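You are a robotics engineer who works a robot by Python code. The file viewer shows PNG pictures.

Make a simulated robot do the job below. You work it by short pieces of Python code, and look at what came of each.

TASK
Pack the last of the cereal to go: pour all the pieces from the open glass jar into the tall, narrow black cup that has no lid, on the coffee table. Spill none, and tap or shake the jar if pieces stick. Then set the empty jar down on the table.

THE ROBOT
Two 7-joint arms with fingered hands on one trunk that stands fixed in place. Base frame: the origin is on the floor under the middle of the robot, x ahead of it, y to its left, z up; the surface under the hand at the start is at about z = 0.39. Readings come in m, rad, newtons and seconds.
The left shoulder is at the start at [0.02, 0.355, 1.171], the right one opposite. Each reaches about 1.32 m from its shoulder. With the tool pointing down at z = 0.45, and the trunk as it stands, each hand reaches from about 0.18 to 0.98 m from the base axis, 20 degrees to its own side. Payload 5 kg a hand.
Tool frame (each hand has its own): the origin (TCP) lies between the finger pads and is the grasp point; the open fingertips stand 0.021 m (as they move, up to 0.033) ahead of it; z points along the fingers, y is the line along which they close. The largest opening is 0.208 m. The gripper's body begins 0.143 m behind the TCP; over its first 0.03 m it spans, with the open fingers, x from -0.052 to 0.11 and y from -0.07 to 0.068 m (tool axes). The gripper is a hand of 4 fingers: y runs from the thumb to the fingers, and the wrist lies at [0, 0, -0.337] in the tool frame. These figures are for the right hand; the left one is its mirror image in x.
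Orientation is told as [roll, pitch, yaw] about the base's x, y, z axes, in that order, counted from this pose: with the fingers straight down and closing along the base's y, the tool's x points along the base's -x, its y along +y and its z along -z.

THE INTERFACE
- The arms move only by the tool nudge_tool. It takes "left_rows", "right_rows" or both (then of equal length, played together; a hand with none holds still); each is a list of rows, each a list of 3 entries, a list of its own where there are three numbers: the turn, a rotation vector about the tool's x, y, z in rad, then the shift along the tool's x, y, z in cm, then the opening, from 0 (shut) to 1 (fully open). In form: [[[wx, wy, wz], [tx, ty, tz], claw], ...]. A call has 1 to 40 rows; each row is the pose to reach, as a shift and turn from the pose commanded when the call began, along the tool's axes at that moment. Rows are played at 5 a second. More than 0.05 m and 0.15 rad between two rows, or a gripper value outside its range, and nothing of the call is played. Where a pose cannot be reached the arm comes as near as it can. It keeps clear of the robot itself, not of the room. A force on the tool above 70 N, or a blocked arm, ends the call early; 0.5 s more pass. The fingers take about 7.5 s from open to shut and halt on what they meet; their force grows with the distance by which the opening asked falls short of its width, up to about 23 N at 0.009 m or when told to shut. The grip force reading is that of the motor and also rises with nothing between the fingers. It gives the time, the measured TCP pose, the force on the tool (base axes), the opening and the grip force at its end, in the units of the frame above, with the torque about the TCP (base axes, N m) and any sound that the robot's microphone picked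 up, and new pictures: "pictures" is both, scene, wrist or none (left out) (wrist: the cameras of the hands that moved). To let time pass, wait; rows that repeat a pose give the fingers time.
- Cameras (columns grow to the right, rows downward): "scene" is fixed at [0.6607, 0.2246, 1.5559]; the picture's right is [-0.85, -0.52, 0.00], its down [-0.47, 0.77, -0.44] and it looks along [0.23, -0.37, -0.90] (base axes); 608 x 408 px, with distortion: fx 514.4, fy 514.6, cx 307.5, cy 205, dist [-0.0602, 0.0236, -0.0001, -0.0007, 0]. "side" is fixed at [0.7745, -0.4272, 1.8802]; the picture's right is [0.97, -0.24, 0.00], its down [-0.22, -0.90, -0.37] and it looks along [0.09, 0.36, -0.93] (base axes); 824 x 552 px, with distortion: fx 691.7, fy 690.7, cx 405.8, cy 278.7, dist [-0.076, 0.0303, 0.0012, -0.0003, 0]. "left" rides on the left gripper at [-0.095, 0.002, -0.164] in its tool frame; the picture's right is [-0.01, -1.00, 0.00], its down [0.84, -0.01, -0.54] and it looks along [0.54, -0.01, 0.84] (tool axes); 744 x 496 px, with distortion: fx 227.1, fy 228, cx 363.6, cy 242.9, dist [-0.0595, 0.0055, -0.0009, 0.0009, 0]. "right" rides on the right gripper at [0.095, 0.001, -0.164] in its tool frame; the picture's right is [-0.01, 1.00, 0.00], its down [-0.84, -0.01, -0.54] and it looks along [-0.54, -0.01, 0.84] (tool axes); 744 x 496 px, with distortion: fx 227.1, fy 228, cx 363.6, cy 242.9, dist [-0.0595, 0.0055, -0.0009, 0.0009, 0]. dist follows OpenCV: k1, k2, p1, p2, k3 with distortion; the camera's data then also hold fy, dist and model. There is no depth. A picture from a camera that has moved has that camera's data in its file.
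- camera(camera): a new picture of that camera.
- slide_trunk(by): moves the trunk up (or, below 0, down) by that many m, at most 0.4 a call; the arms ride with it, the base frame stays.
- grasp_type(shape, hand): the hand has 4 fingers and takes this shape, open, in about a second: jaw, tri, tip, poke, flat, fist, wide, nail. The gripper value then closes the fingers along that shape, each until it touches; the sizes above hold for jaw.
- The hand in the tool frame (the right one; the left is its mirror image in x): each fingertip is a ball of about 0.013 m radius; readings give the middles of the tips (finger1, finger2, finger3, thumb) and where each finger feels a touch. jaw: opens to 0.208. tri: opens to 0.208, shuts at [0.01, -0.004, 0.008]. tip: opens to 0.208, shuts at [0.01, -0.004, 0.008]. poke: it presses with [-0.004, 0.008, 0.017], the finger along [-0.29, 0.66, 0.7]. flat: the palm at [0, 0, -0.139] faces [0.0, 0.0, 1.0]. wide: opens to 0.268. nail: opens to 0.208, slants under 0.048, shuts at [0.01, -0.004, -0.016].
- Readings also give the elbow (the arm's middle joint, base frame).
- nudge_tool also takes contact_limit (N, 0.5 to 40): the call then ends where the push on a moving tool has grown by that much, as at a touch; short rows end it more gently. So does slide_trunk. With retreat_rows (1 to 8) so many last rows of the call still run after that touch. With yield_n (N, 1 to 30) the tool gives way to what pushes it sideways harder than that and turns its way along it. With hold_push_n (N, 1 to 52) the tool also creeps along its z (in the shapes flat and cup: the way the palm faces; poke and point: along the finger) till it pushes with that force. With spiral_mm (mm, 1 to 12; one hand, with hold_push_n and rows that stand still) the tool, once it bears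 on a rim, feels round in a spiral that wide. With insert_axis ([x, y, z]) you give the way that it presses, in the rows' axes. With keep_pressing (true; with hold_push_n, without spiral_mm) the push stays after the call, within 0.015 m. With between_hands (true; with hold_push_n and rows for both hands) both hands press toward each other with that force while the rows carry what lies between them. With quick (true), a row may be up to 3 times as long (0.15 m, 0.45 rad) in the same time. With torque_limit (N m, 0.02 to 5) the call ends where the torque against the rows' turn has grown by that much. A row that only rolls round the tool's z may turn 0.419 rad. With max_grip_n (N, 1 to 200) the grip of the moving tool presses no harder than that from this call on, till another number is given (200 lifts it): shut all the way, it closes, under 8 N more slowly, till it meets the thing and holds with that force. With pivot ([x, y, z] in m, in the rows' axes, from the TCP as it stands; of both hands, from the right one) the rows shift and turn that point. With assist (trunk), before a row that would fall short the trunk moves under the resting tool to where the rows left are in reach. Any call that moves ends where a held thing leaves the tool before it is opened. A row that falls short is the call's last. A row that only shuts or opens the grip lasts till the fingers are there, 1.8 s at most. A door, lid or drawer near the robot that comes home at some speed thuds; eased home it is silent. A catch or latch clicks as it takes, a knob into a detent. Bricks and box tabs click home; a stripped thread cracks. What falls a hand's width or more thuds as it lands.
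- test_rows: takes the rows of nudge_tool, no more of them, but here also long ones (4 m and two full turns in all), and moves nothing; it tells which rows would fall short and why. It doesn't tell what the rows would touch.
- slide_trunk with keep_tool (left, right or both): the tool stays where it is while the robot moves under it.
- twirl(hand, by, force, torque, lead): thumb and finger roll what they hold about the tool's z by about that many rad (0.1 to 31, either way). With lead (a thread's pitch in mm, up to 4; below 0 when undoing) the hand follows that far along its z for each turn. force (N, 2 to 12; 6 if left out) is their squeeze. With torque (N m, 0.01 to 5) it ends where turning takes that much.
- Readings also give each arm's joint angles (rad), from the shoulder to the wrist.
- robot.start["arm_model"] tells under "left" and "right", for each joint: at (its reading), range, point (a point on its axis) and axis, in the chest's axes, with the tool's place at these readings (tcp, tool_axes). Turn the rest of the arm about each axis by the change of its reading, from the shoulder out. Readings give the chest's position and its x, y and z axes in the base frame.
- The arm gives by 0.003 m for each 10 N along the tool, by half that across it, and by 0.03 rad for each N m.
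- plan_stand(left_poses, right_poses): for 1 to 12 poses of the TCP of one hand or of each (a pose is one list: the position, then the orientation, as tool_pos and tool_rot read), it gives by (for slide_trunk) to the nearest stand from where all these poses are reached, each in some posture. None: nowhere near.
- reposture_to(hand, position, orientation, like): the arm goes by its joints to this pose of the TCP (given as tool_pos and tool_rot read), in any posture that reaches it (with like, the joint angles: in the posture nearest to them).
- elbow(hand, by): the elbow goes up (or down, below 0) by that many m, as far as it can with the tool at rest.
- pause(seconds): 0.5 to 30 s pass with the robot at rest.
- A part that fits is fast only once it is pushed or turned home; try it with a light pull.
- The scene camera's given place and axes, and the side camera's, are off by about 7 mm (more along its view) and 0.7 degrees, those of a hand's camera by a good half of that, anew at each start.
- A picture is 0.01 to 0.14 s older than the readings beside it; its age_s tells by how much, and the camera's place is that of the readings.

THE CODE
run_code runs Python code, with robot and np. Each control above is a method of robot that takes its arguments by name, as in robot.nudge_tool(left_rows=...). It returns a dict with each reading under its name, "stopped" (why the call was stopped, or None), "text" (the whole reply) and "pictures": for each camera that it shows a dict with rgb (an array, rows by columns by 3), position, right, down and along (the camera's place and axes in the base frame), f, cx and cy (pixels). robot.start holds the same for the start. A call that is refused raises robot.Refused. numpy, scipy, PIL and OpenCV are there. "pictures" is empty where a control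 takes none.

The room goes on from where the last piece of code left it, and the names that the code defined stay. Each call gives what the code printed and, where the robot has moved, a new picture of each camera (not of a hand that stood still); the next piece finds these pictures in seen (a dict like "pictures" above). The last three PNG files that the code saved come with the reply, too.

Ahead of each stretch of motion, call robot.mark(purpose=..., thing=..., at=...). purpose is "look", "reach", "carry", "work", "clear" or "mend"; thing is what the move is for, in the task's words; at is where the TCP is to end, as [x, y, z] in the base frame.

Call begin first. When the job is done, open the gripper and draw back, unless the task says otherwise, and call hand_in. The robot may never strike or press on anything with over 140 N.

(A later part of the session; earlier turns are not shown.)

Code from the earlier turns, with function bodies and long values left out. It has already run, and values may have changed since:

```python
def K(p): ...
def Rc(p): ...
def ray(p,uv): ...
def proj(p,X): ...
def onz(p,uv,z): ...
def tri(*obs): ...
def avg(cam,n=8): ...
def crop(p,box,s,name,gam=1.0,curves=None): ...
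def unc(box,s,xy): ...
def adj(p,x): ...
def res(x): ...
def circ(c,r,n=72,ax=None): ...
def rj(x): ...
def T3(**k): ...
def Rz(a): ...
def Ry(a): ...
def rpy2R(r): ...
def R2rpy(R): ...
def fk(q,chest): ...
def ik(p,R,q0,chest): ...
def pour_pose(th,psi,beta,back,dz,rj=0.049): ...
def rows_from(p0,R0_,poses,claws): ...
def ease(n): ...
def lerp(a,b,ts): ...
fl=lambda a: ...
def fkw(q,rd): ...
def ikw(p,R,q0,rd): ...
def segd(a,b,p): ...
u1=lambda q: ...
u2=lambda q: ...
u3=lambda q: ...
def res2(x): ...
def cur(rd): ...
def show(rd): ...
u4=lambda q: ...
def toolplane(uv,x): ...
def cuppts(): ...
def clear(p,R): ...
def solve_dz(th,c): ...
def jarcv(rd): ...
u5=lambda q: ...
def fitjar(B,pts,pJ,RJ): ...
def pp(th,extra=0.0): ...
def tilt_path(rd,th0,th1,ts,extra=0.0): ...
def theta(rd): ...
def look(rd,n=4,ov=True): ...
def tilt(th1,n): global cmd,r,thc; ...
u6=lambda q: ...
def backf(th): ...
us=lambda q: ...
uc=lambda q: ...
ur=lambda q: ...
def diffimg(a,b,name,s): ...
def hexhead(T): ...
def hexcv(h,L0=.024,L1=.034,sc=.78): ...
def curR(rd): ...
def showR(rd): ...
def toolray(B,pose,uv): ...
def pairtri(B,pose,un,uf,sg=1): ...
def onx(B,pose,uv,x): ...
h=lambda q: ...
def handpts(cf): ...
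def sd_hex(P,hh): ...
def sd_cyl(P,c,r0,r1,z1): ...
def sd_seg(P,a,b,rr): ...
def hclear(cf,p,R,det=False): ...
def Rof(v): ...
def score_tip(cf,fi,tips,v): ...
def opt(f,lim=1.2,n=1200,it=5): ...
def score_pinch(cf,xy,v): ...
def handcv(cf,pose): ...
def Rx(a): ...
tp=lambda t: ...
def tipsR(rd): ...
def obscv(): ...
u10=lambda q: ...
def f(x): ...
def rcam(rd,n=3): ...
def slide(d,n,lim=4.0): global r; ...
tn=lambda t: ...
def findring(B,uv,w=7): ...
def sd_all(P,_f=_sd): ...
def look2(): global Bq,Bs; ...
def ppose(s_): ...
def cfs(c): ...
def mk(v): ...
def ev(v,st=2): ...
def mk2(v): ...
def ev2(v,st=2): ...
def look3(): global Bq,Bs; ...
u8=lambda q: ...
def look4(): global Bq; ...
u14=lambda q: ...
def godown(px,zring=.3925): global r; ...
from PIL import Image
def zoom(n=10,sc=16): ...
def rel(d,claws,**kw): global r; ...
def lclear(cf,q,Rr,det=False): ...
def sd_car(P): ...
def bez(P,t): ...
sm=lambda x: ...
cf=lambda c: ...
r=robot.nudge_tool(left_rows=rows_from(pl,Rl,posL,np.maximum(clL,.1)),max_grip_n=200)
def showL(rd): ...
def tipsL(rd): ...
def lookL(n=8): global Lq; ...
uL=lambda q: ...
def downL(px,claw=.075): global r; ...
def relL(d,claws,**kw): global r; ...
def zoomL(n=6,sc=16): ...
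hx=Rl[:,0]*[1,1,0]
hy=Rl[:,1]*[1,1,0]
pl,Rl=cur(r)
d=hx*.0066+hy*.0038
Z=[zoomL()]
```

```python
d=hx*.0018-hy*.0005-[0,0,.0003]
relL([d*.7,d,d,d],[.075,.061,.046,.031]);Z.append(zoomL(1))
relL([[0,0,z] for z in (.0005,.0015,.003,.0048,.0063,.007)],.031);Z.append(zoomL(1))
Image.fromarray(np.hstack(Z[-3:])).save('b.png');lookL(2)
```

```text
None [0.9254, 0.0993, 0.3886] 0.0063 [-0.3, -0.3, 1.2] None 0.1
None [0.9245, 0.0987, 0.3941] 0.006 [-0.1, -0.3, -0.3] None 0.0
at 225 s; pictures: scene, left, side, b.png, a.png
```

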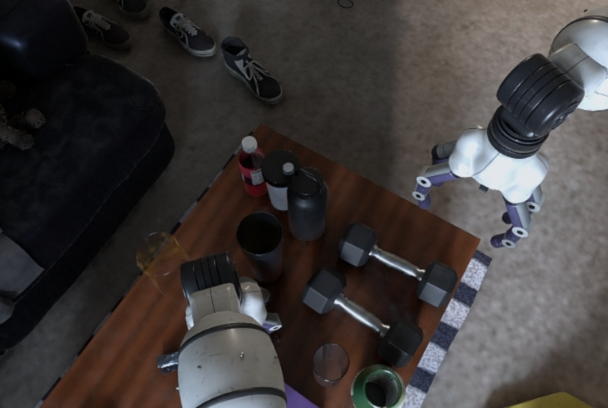

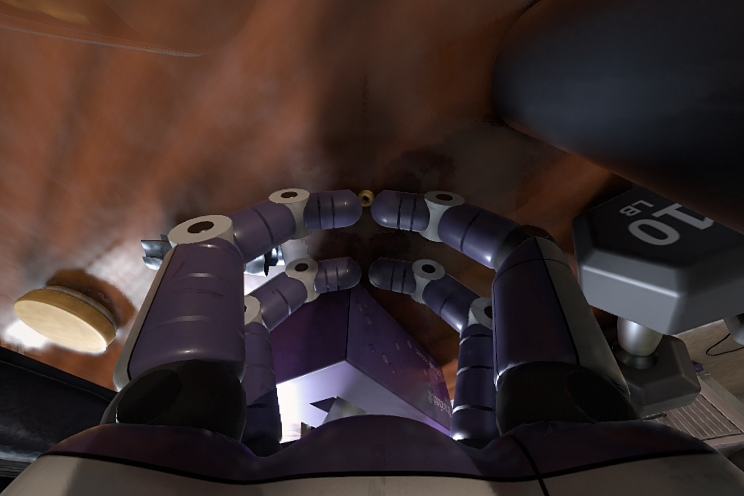

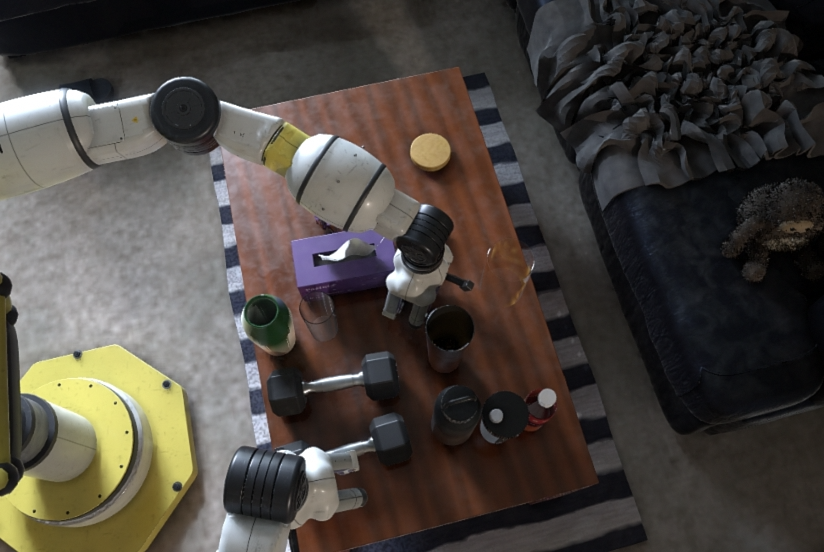

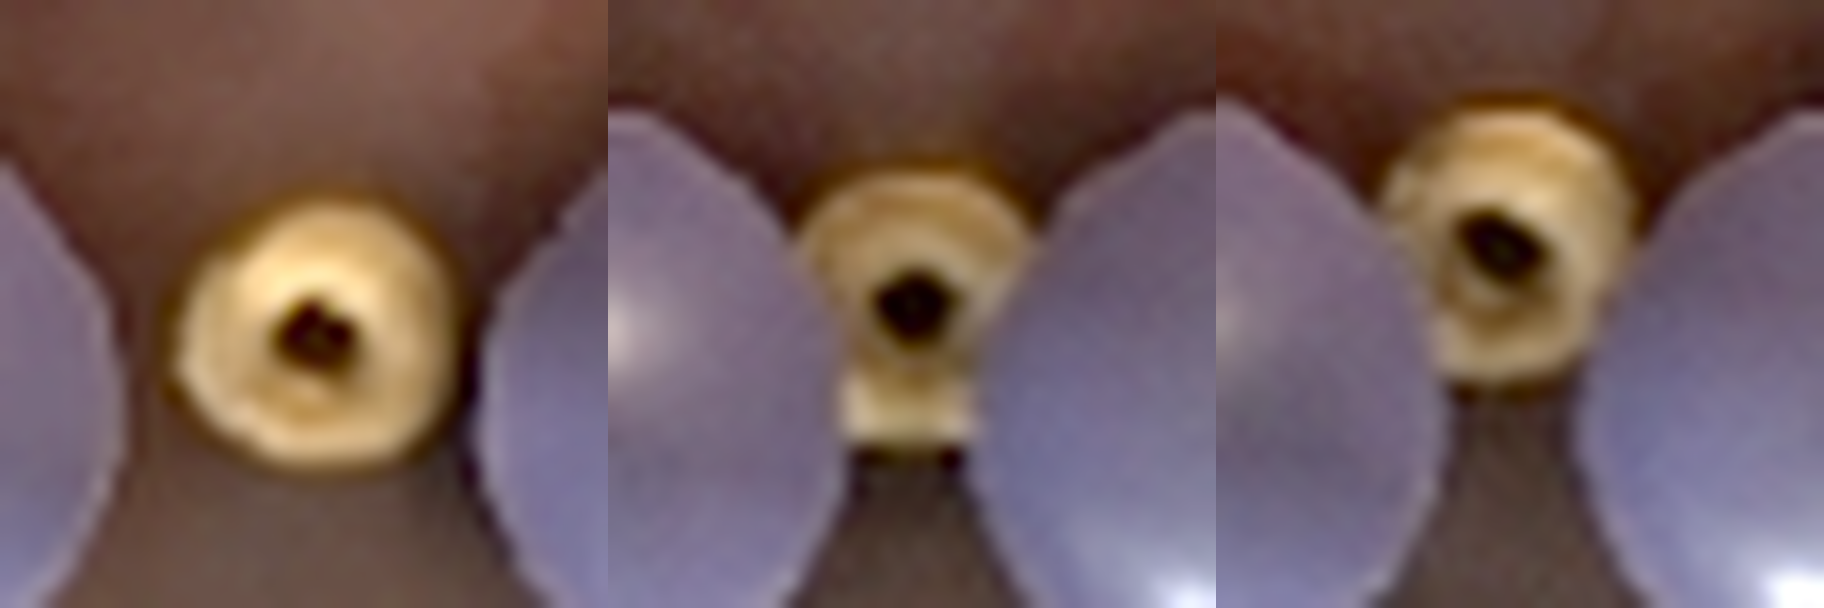

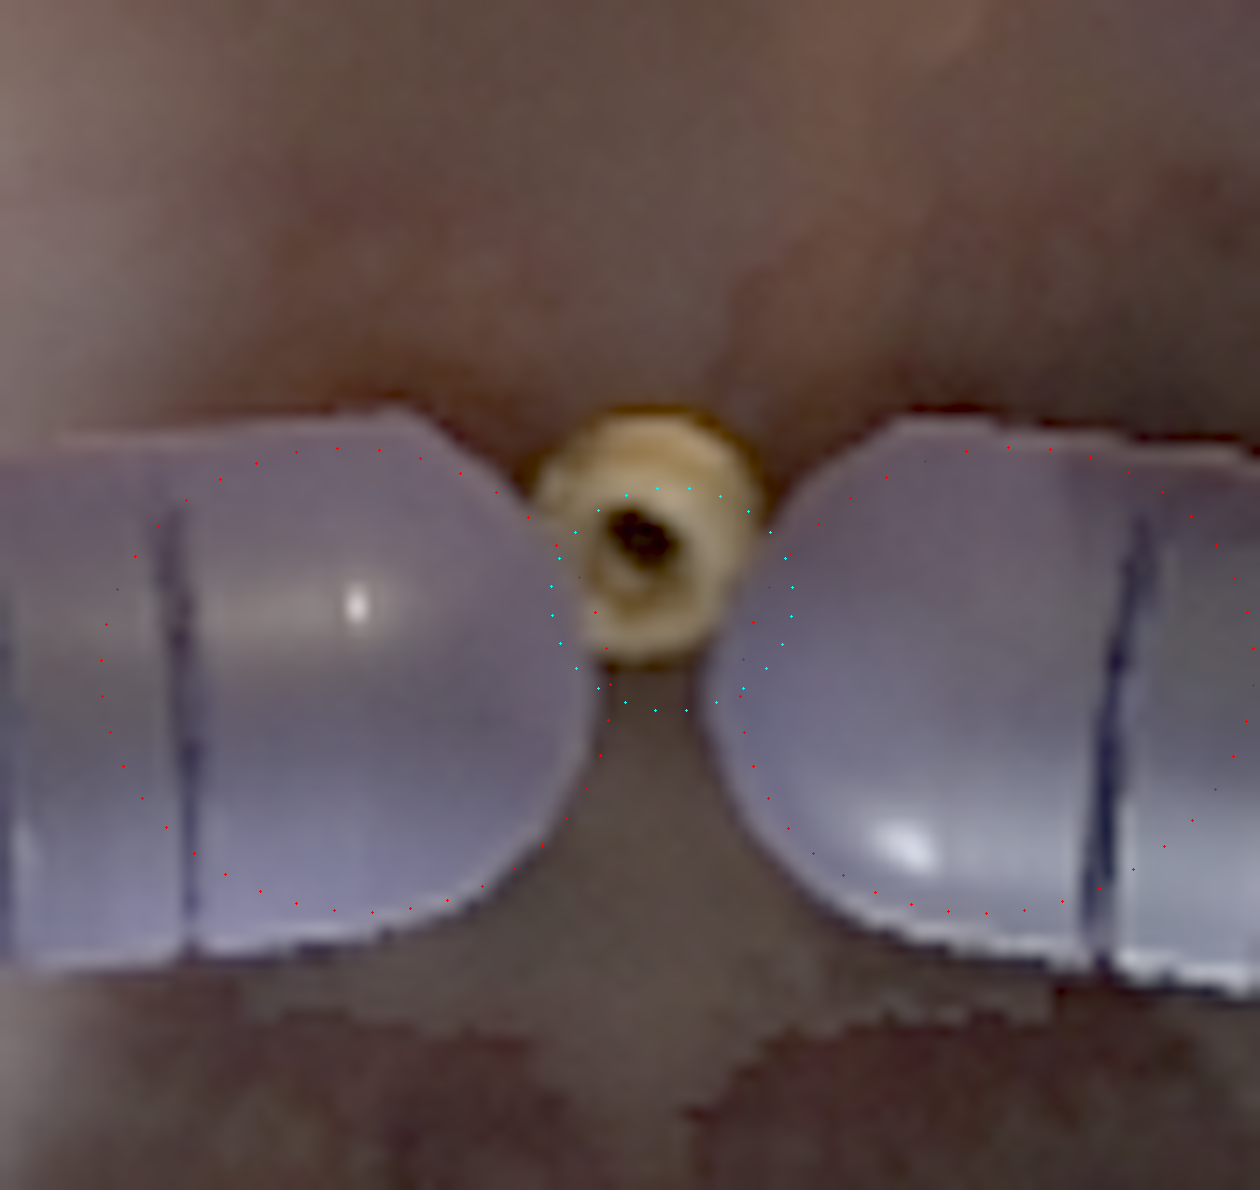

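```python
pl,Rl=cur(r)
robot.mark(purpose="mend",thing="spilled cereal piece",at=fl(pl-hy*.007-[0,0,.0065]))
relL([[0,0,-z] for z in (.001,.003,.005,.006,.007,.008,.009,.010)],[.05,.07]+[.07]*6,contact_limit=2)
Z=[zoomL(2)]
relL([-hy*s for s in (.001,.0025,.004,.0055,.0065,.007)],.07,hold_push_n=1);Z.append(zoomL(2))
relL([[0,0,.0014],-hy*.001+[0,0,.0014],-hy*.002+[0,0,.0014],-hy*.0028+[0,0,.0014]],.07);Z.append(zoomL(2))
Image.fromarray(np.hstack(Z[-3:])).save('b.png');lookL(2)
```

```text
stopped in row 8 (left hand): the force on the tool changed by as much as was asked; the commanded pose now lies on the row's line, as far along as the tool got [0.9247, 0.0992, 0.3884] 0.0142 [0.9, 0.4, 1.2] [None, None, None, [-0.0311, -0.0185, -0.0024]] 0.0
None [0.9199, 0.0939, 0.3879] 0.0144 [-0.4, 0.3, 2.2] [None, None, None, [-0.0331, -0.0185, -0.003]] 0.1
None [0.9187, 0.0921, 0.3881] 0.0147 [0.0, -0.2, -0.5] None 0.2
at 230 s; pictures: scene, left, side, b.png, a.png
```

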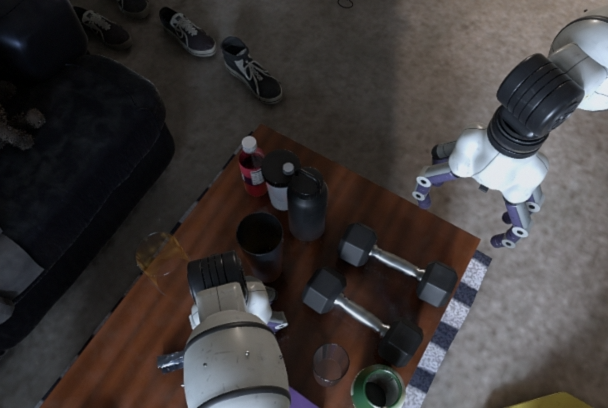

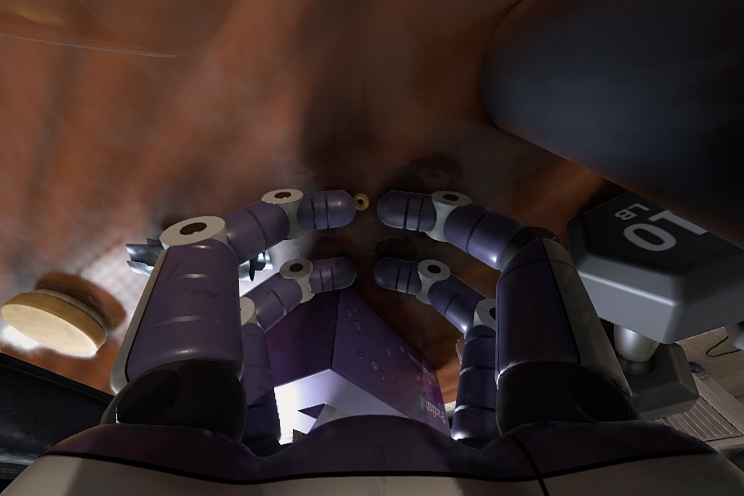

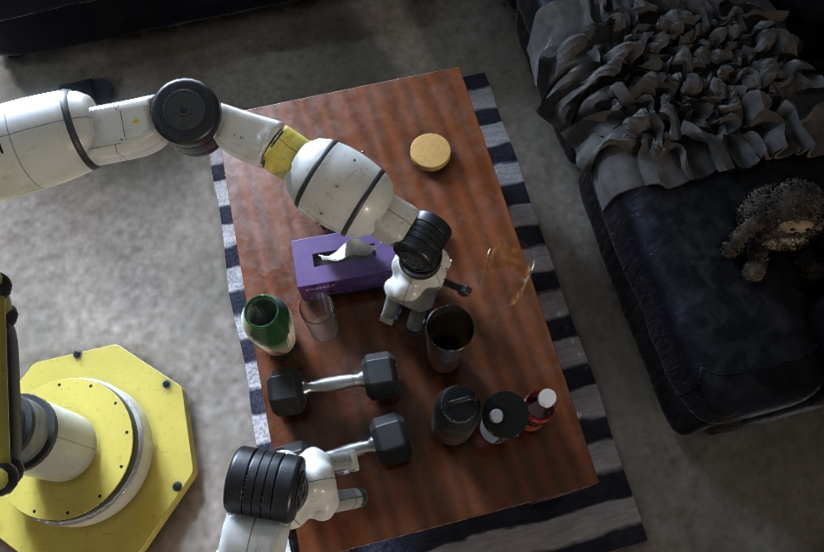

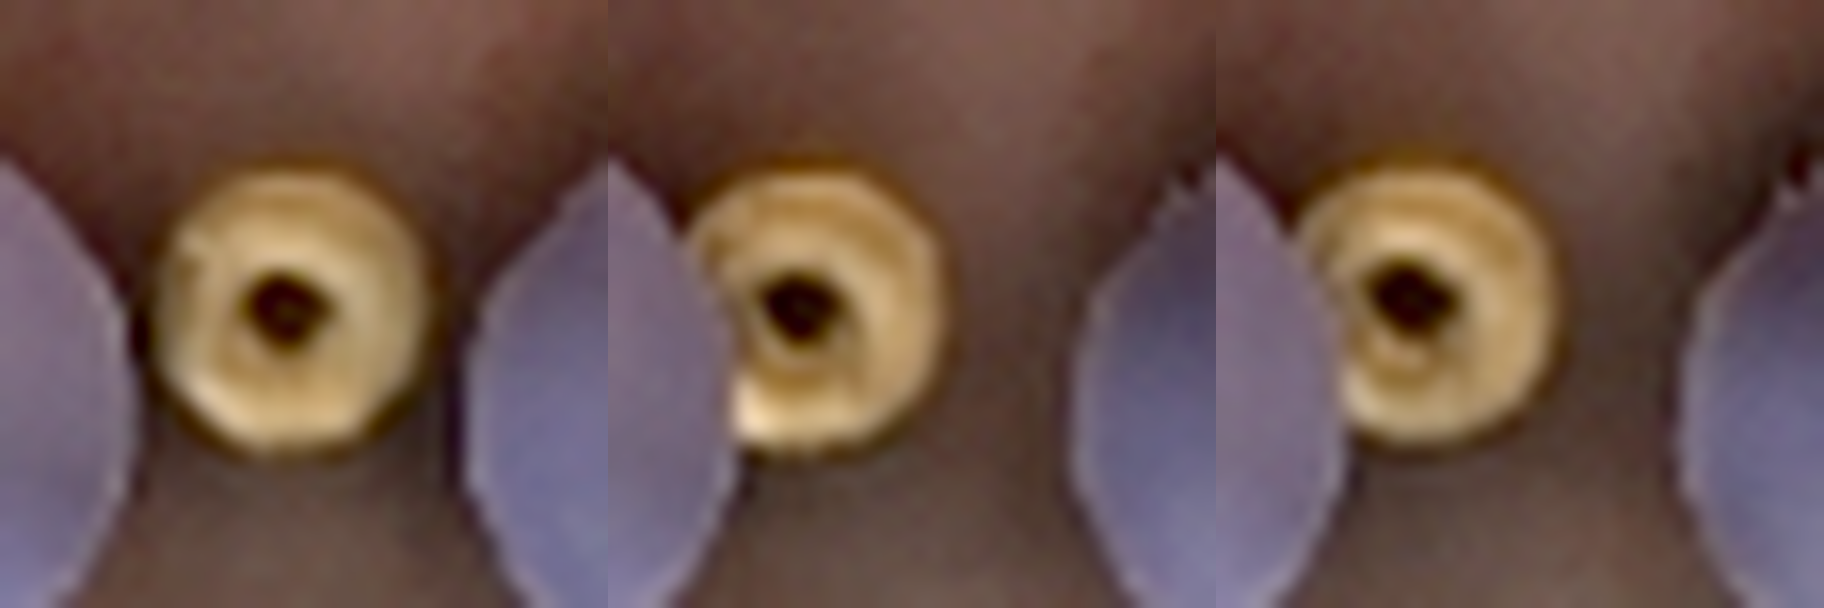

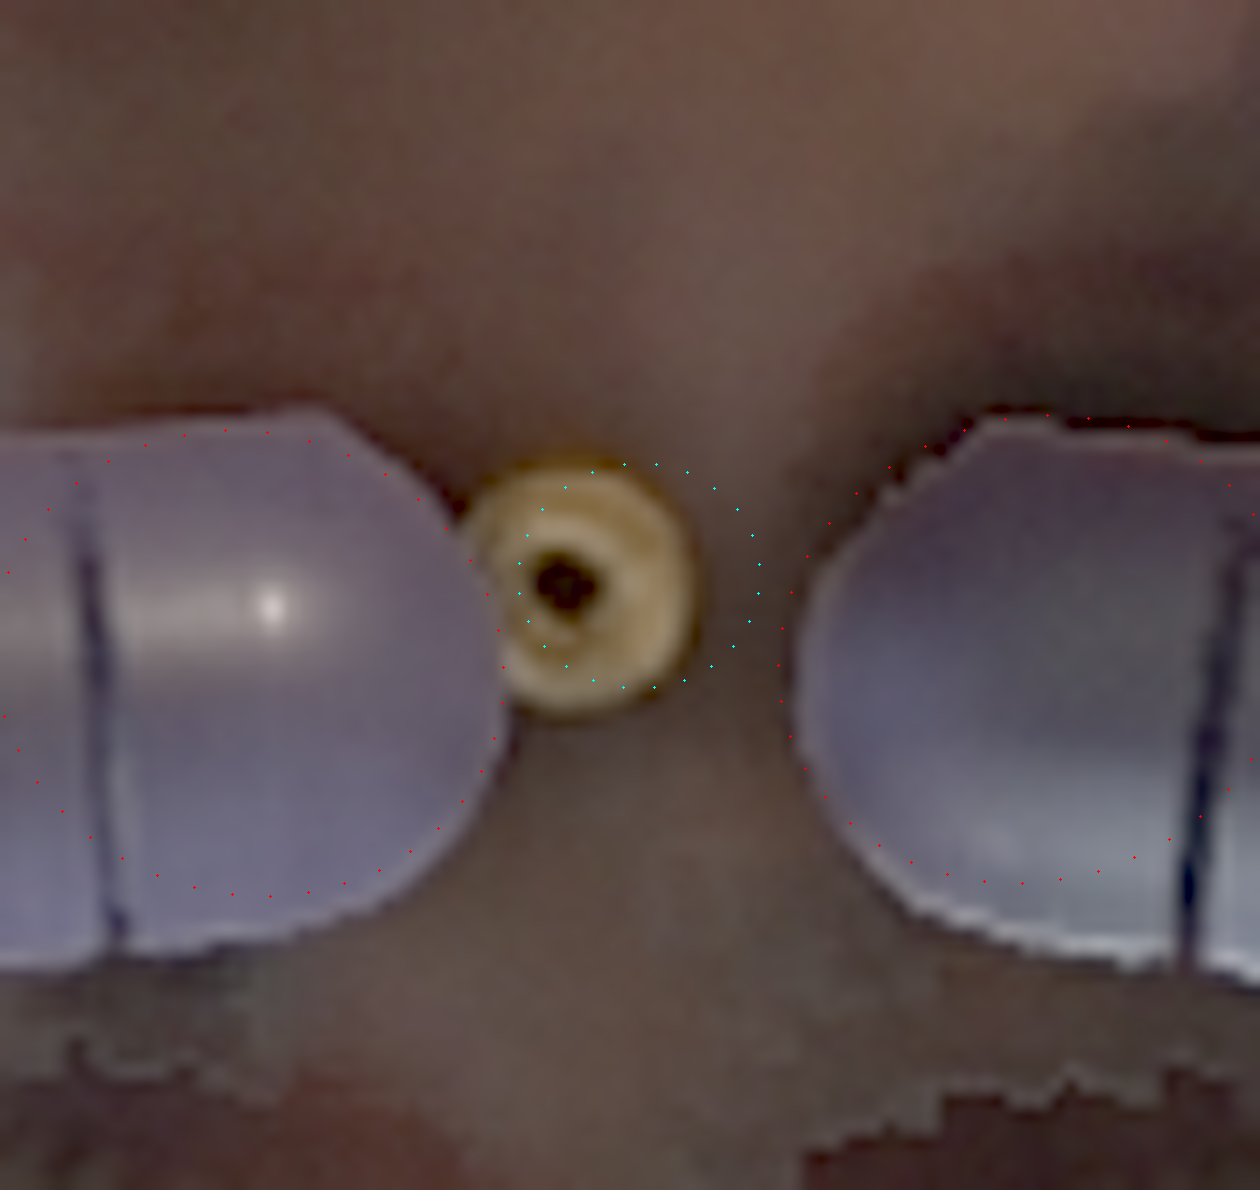

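```python
relL([[0,0,.0013],-hy*.001+[0,0,.0013],-hy*.0022+[0,0,.0013],-hy*.003+[0,0,.0013]],.07);Z.append(zoomL(2))
Image.fromarray(np.hstack(Z[-3:])).save('b.png');lookL(2)
```

```text
None [0.9169, 0.0896, 0.3901] 0.0147 [0.3, -0.2, -0.1] None 0.1
at 231 s; pictures: scene, side, b.png, a.png
```

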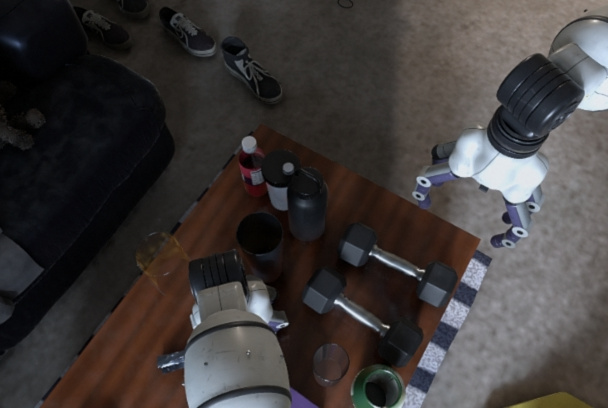

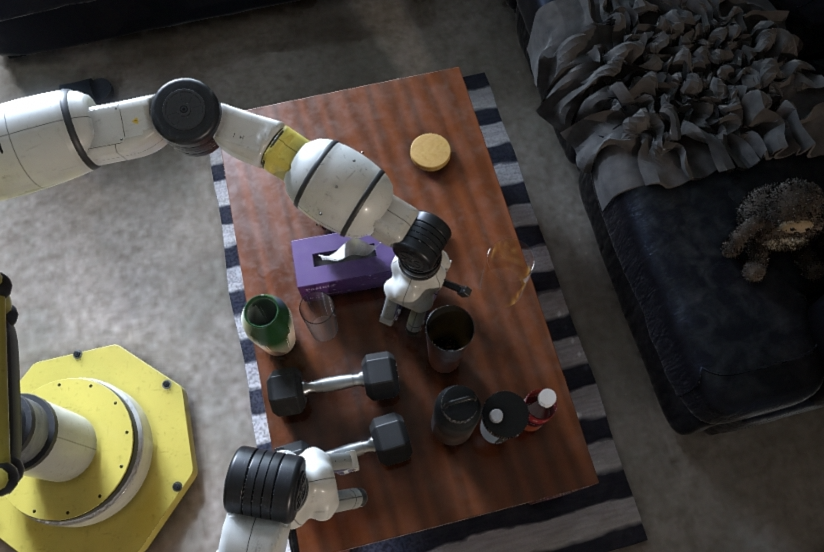

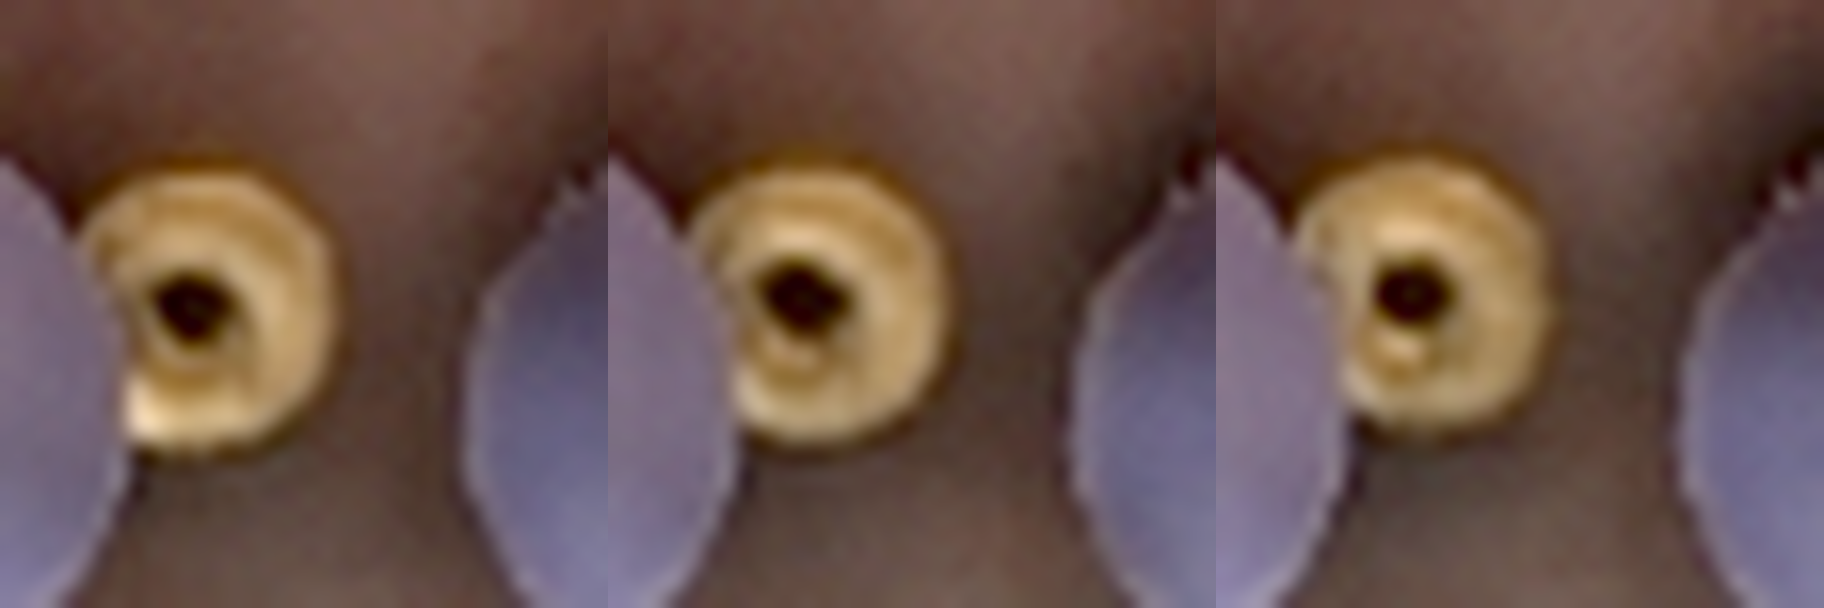

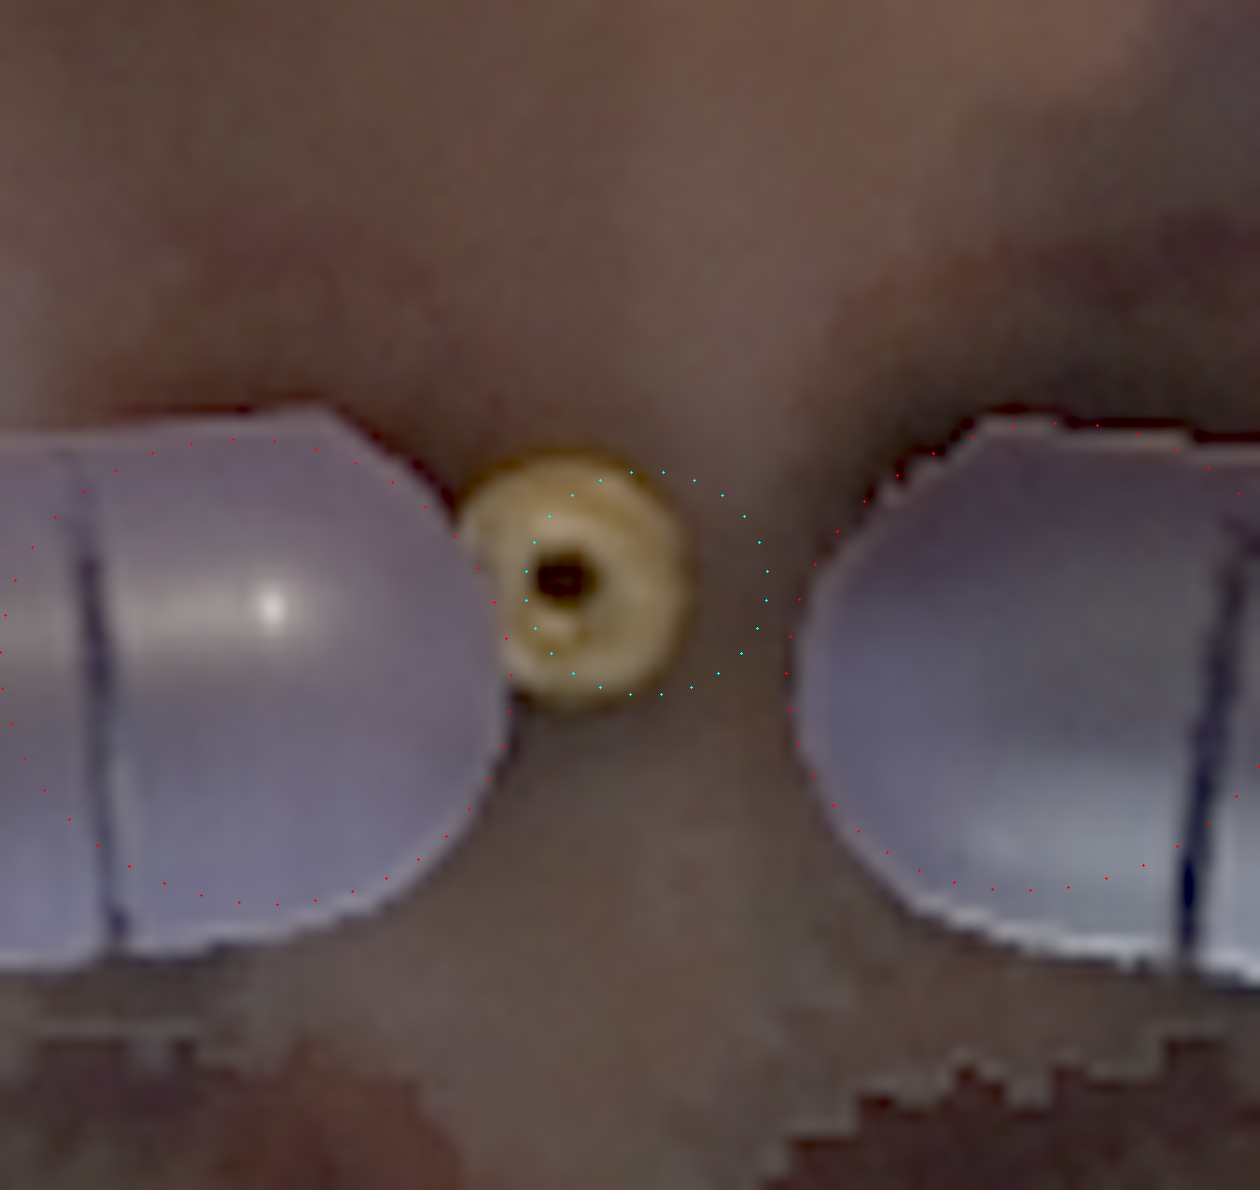

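```python
relL([[0,0,-.0008]]*3,[.07,.0545,.039]);Z.append(zoomL(2))
Image.fromarray(np.hstack(Z[-2:])).save('b.png');lookL(2)
```

```text
None [0.9168, 0.0889, 0.3893] 0.0082 [0.0, 0.7, -0.1] None 0.1
at 233 s; pictures: scene, left, side, b.png, a.png
```

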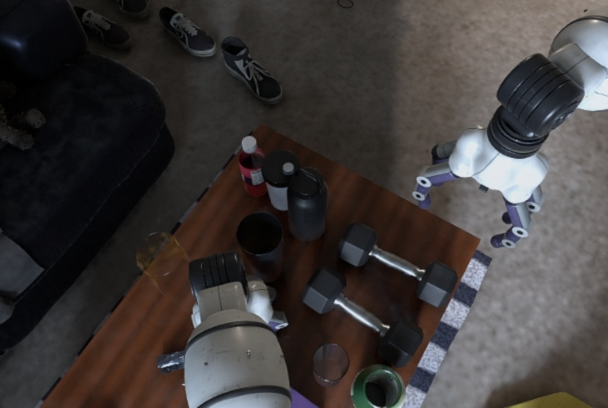

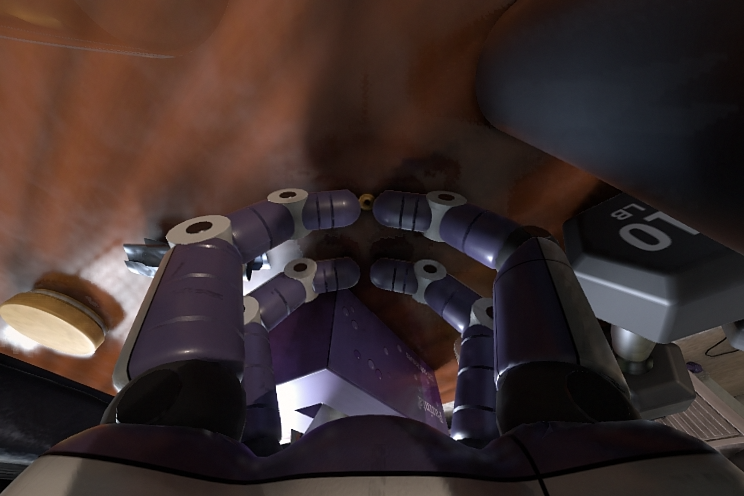

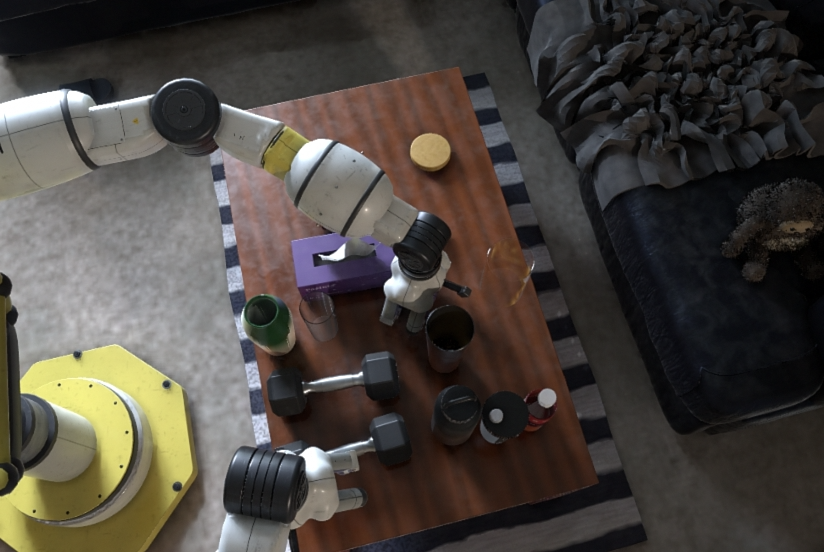

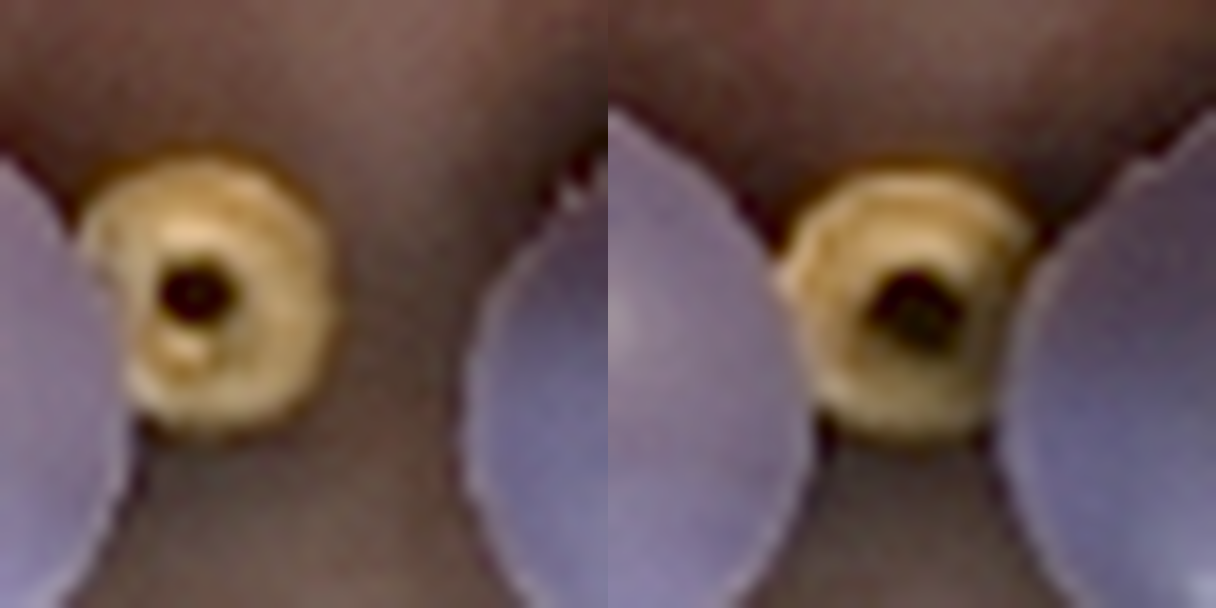

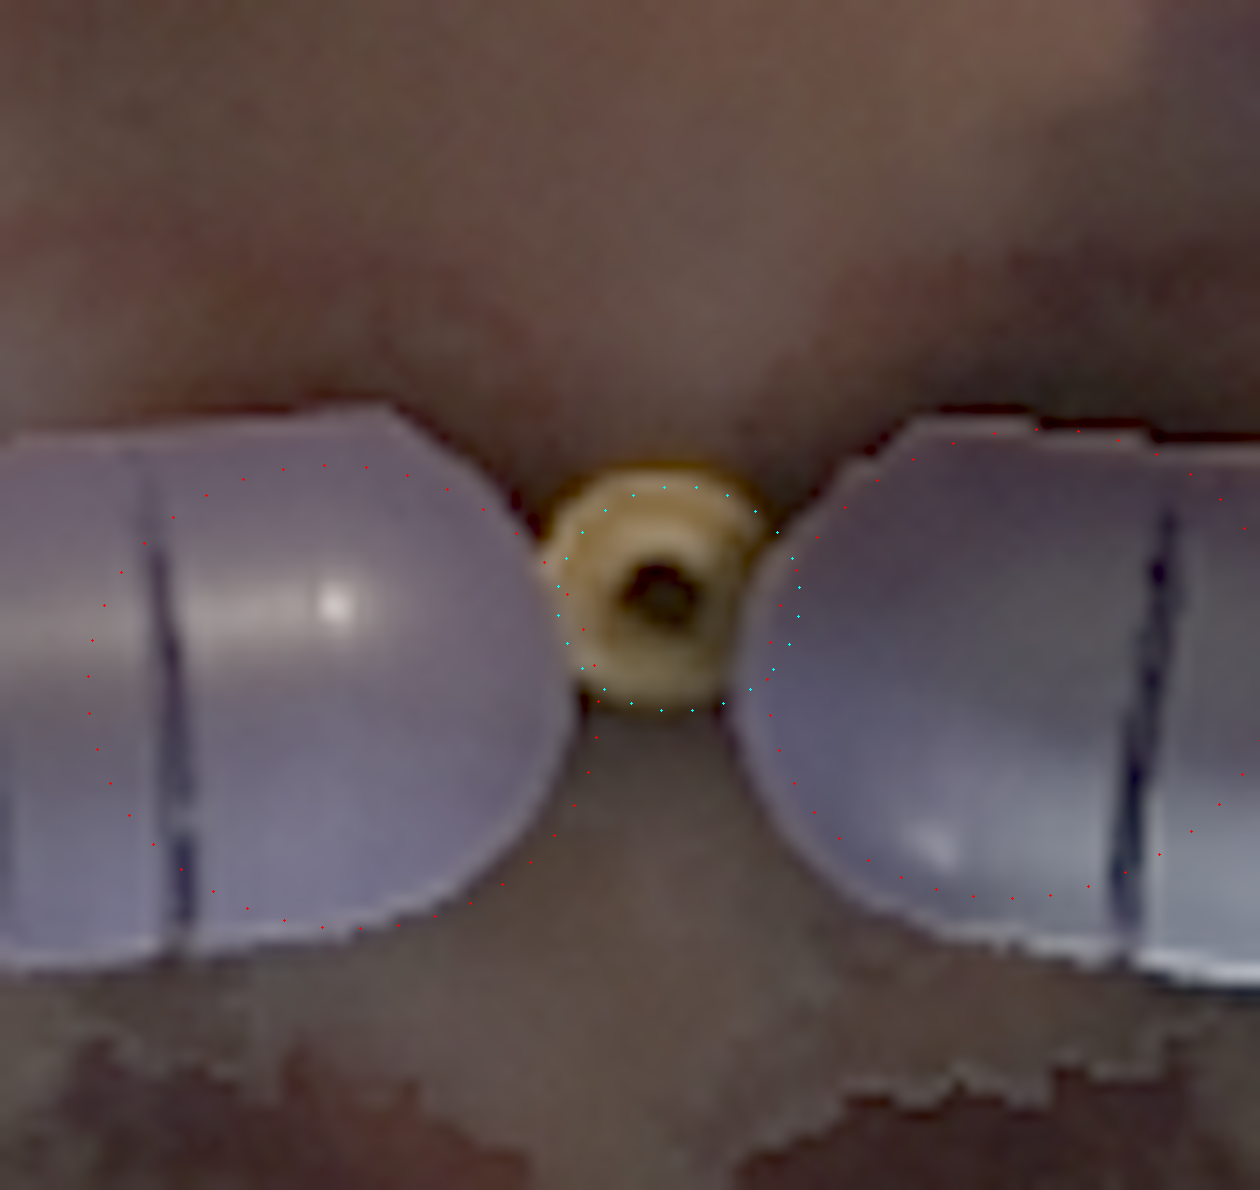

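```python
robot.mark(purpose="mend",thing="spilled cereal piece",at=fl(cur(r)[0]))
relL([[0,0,z] for z in (.002,.0045,.006,.006,.006,.0052)],[.039]*4+[.0226]*2);Z.append(zoomL(2))
Image.fromarray(np.hstack(Z[-2:])).save('b.png');lookL(4)
```

```text
None [0.9166, 0.0902, 0.3944] 0.0045 [0.6, 0.4, -0.1] None 0.0
at 234 s; pictures: scene, left, side, b.png, a.png
```

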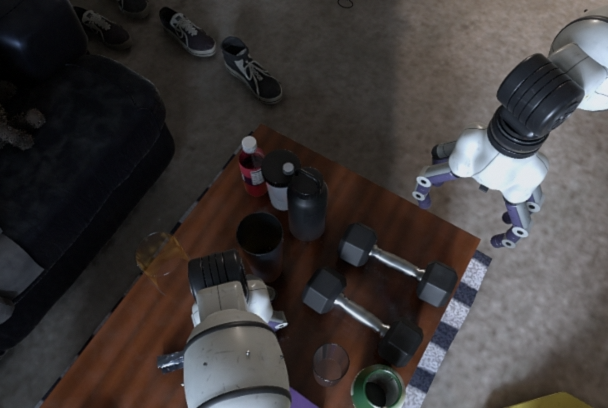

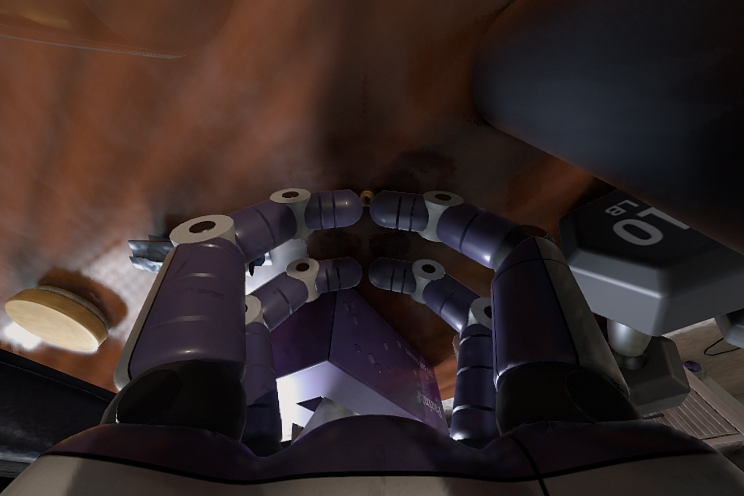

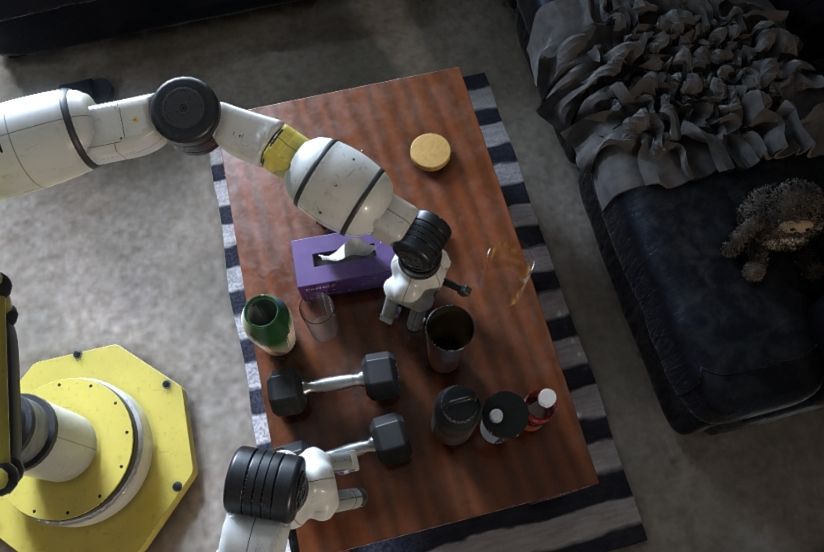

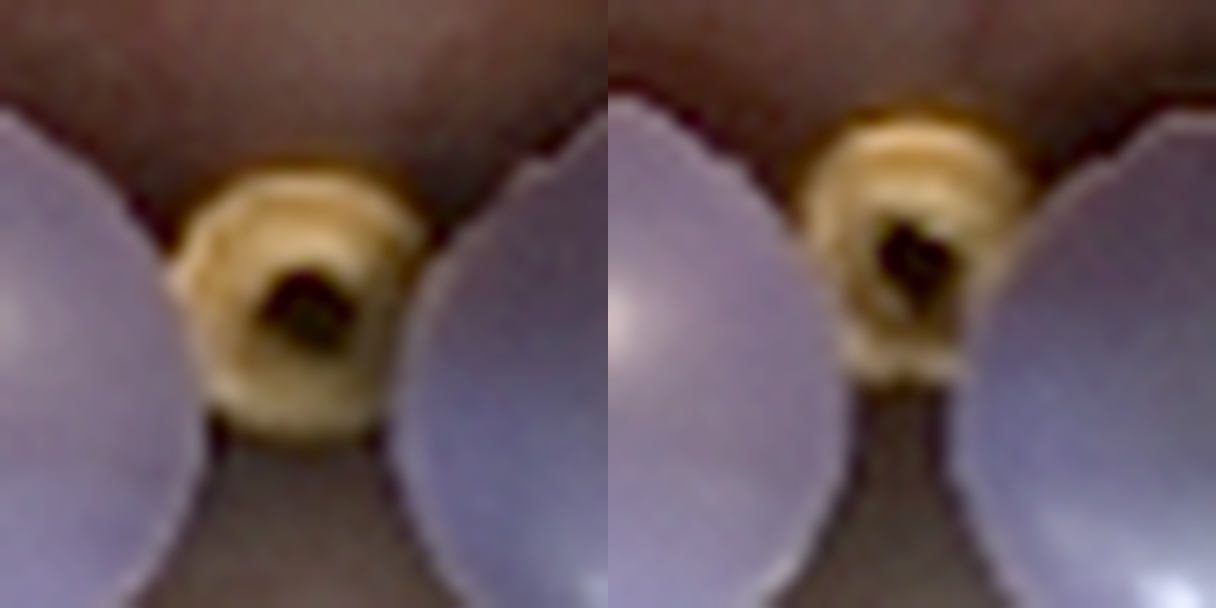

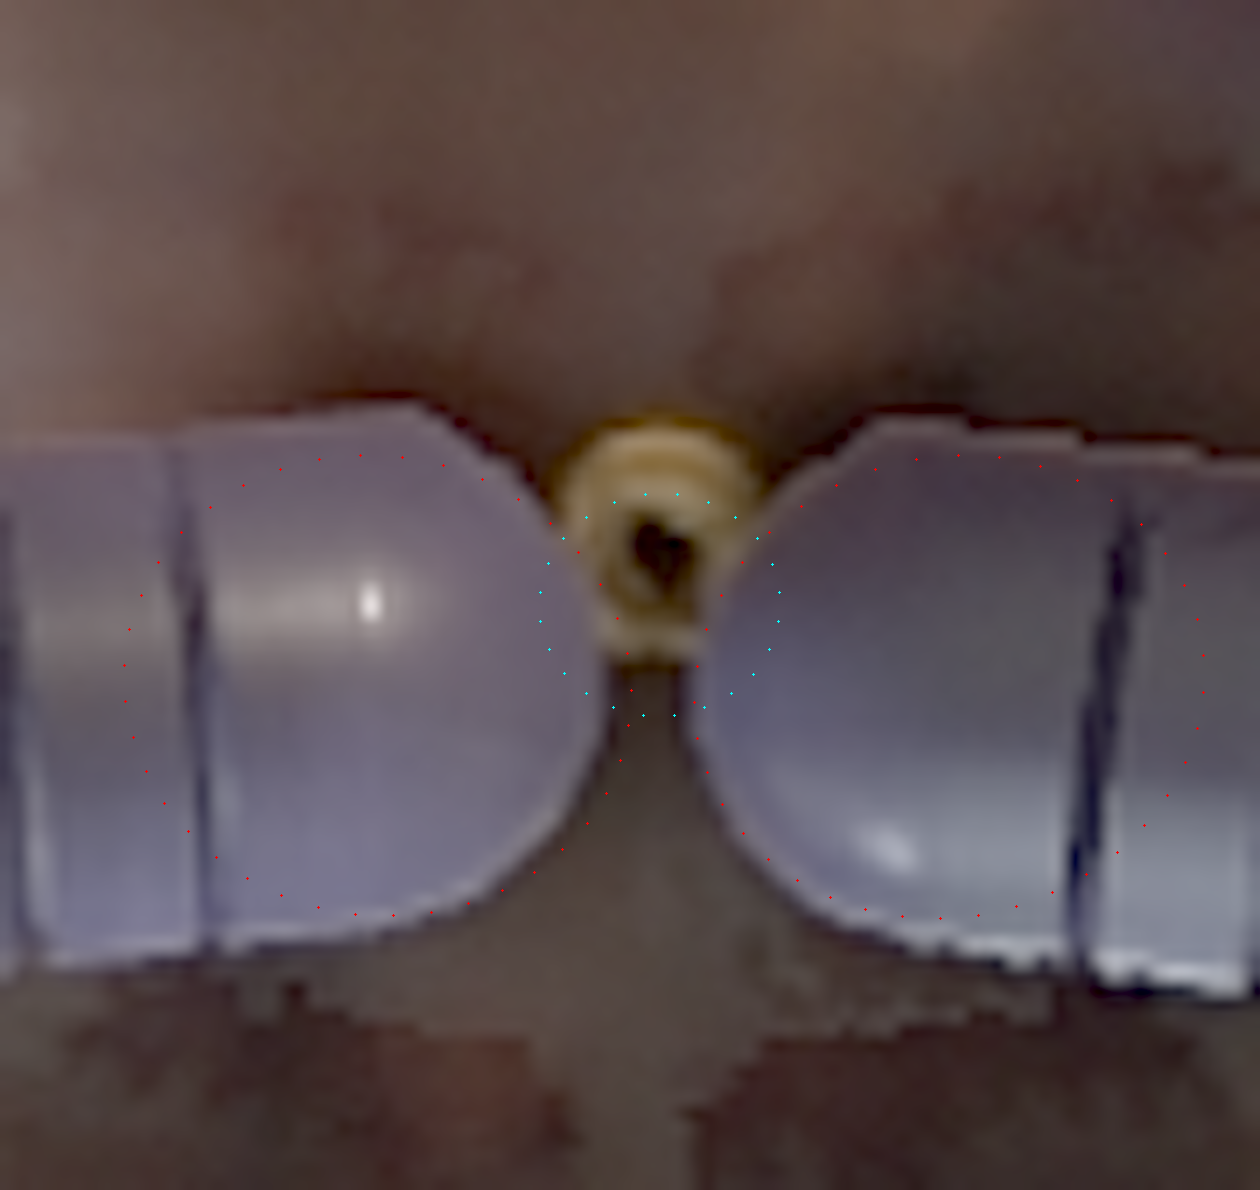

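```python
relL([[0,0,-z]-hy*.0002 for z in np.linspace(.0006,.0052,9)],.0226);Z.append(zoomL(1))
Image.fromarray(np.hstack(Z[-2:])).save('b.png');lookL(1)
```

```text
None [0.9157, 0.0896, 0.3892] 0.0046 [0.0, 0.7, -0.4] None 0.2
at 236 s; pictures: scene, left, side, b.png, a.png
```

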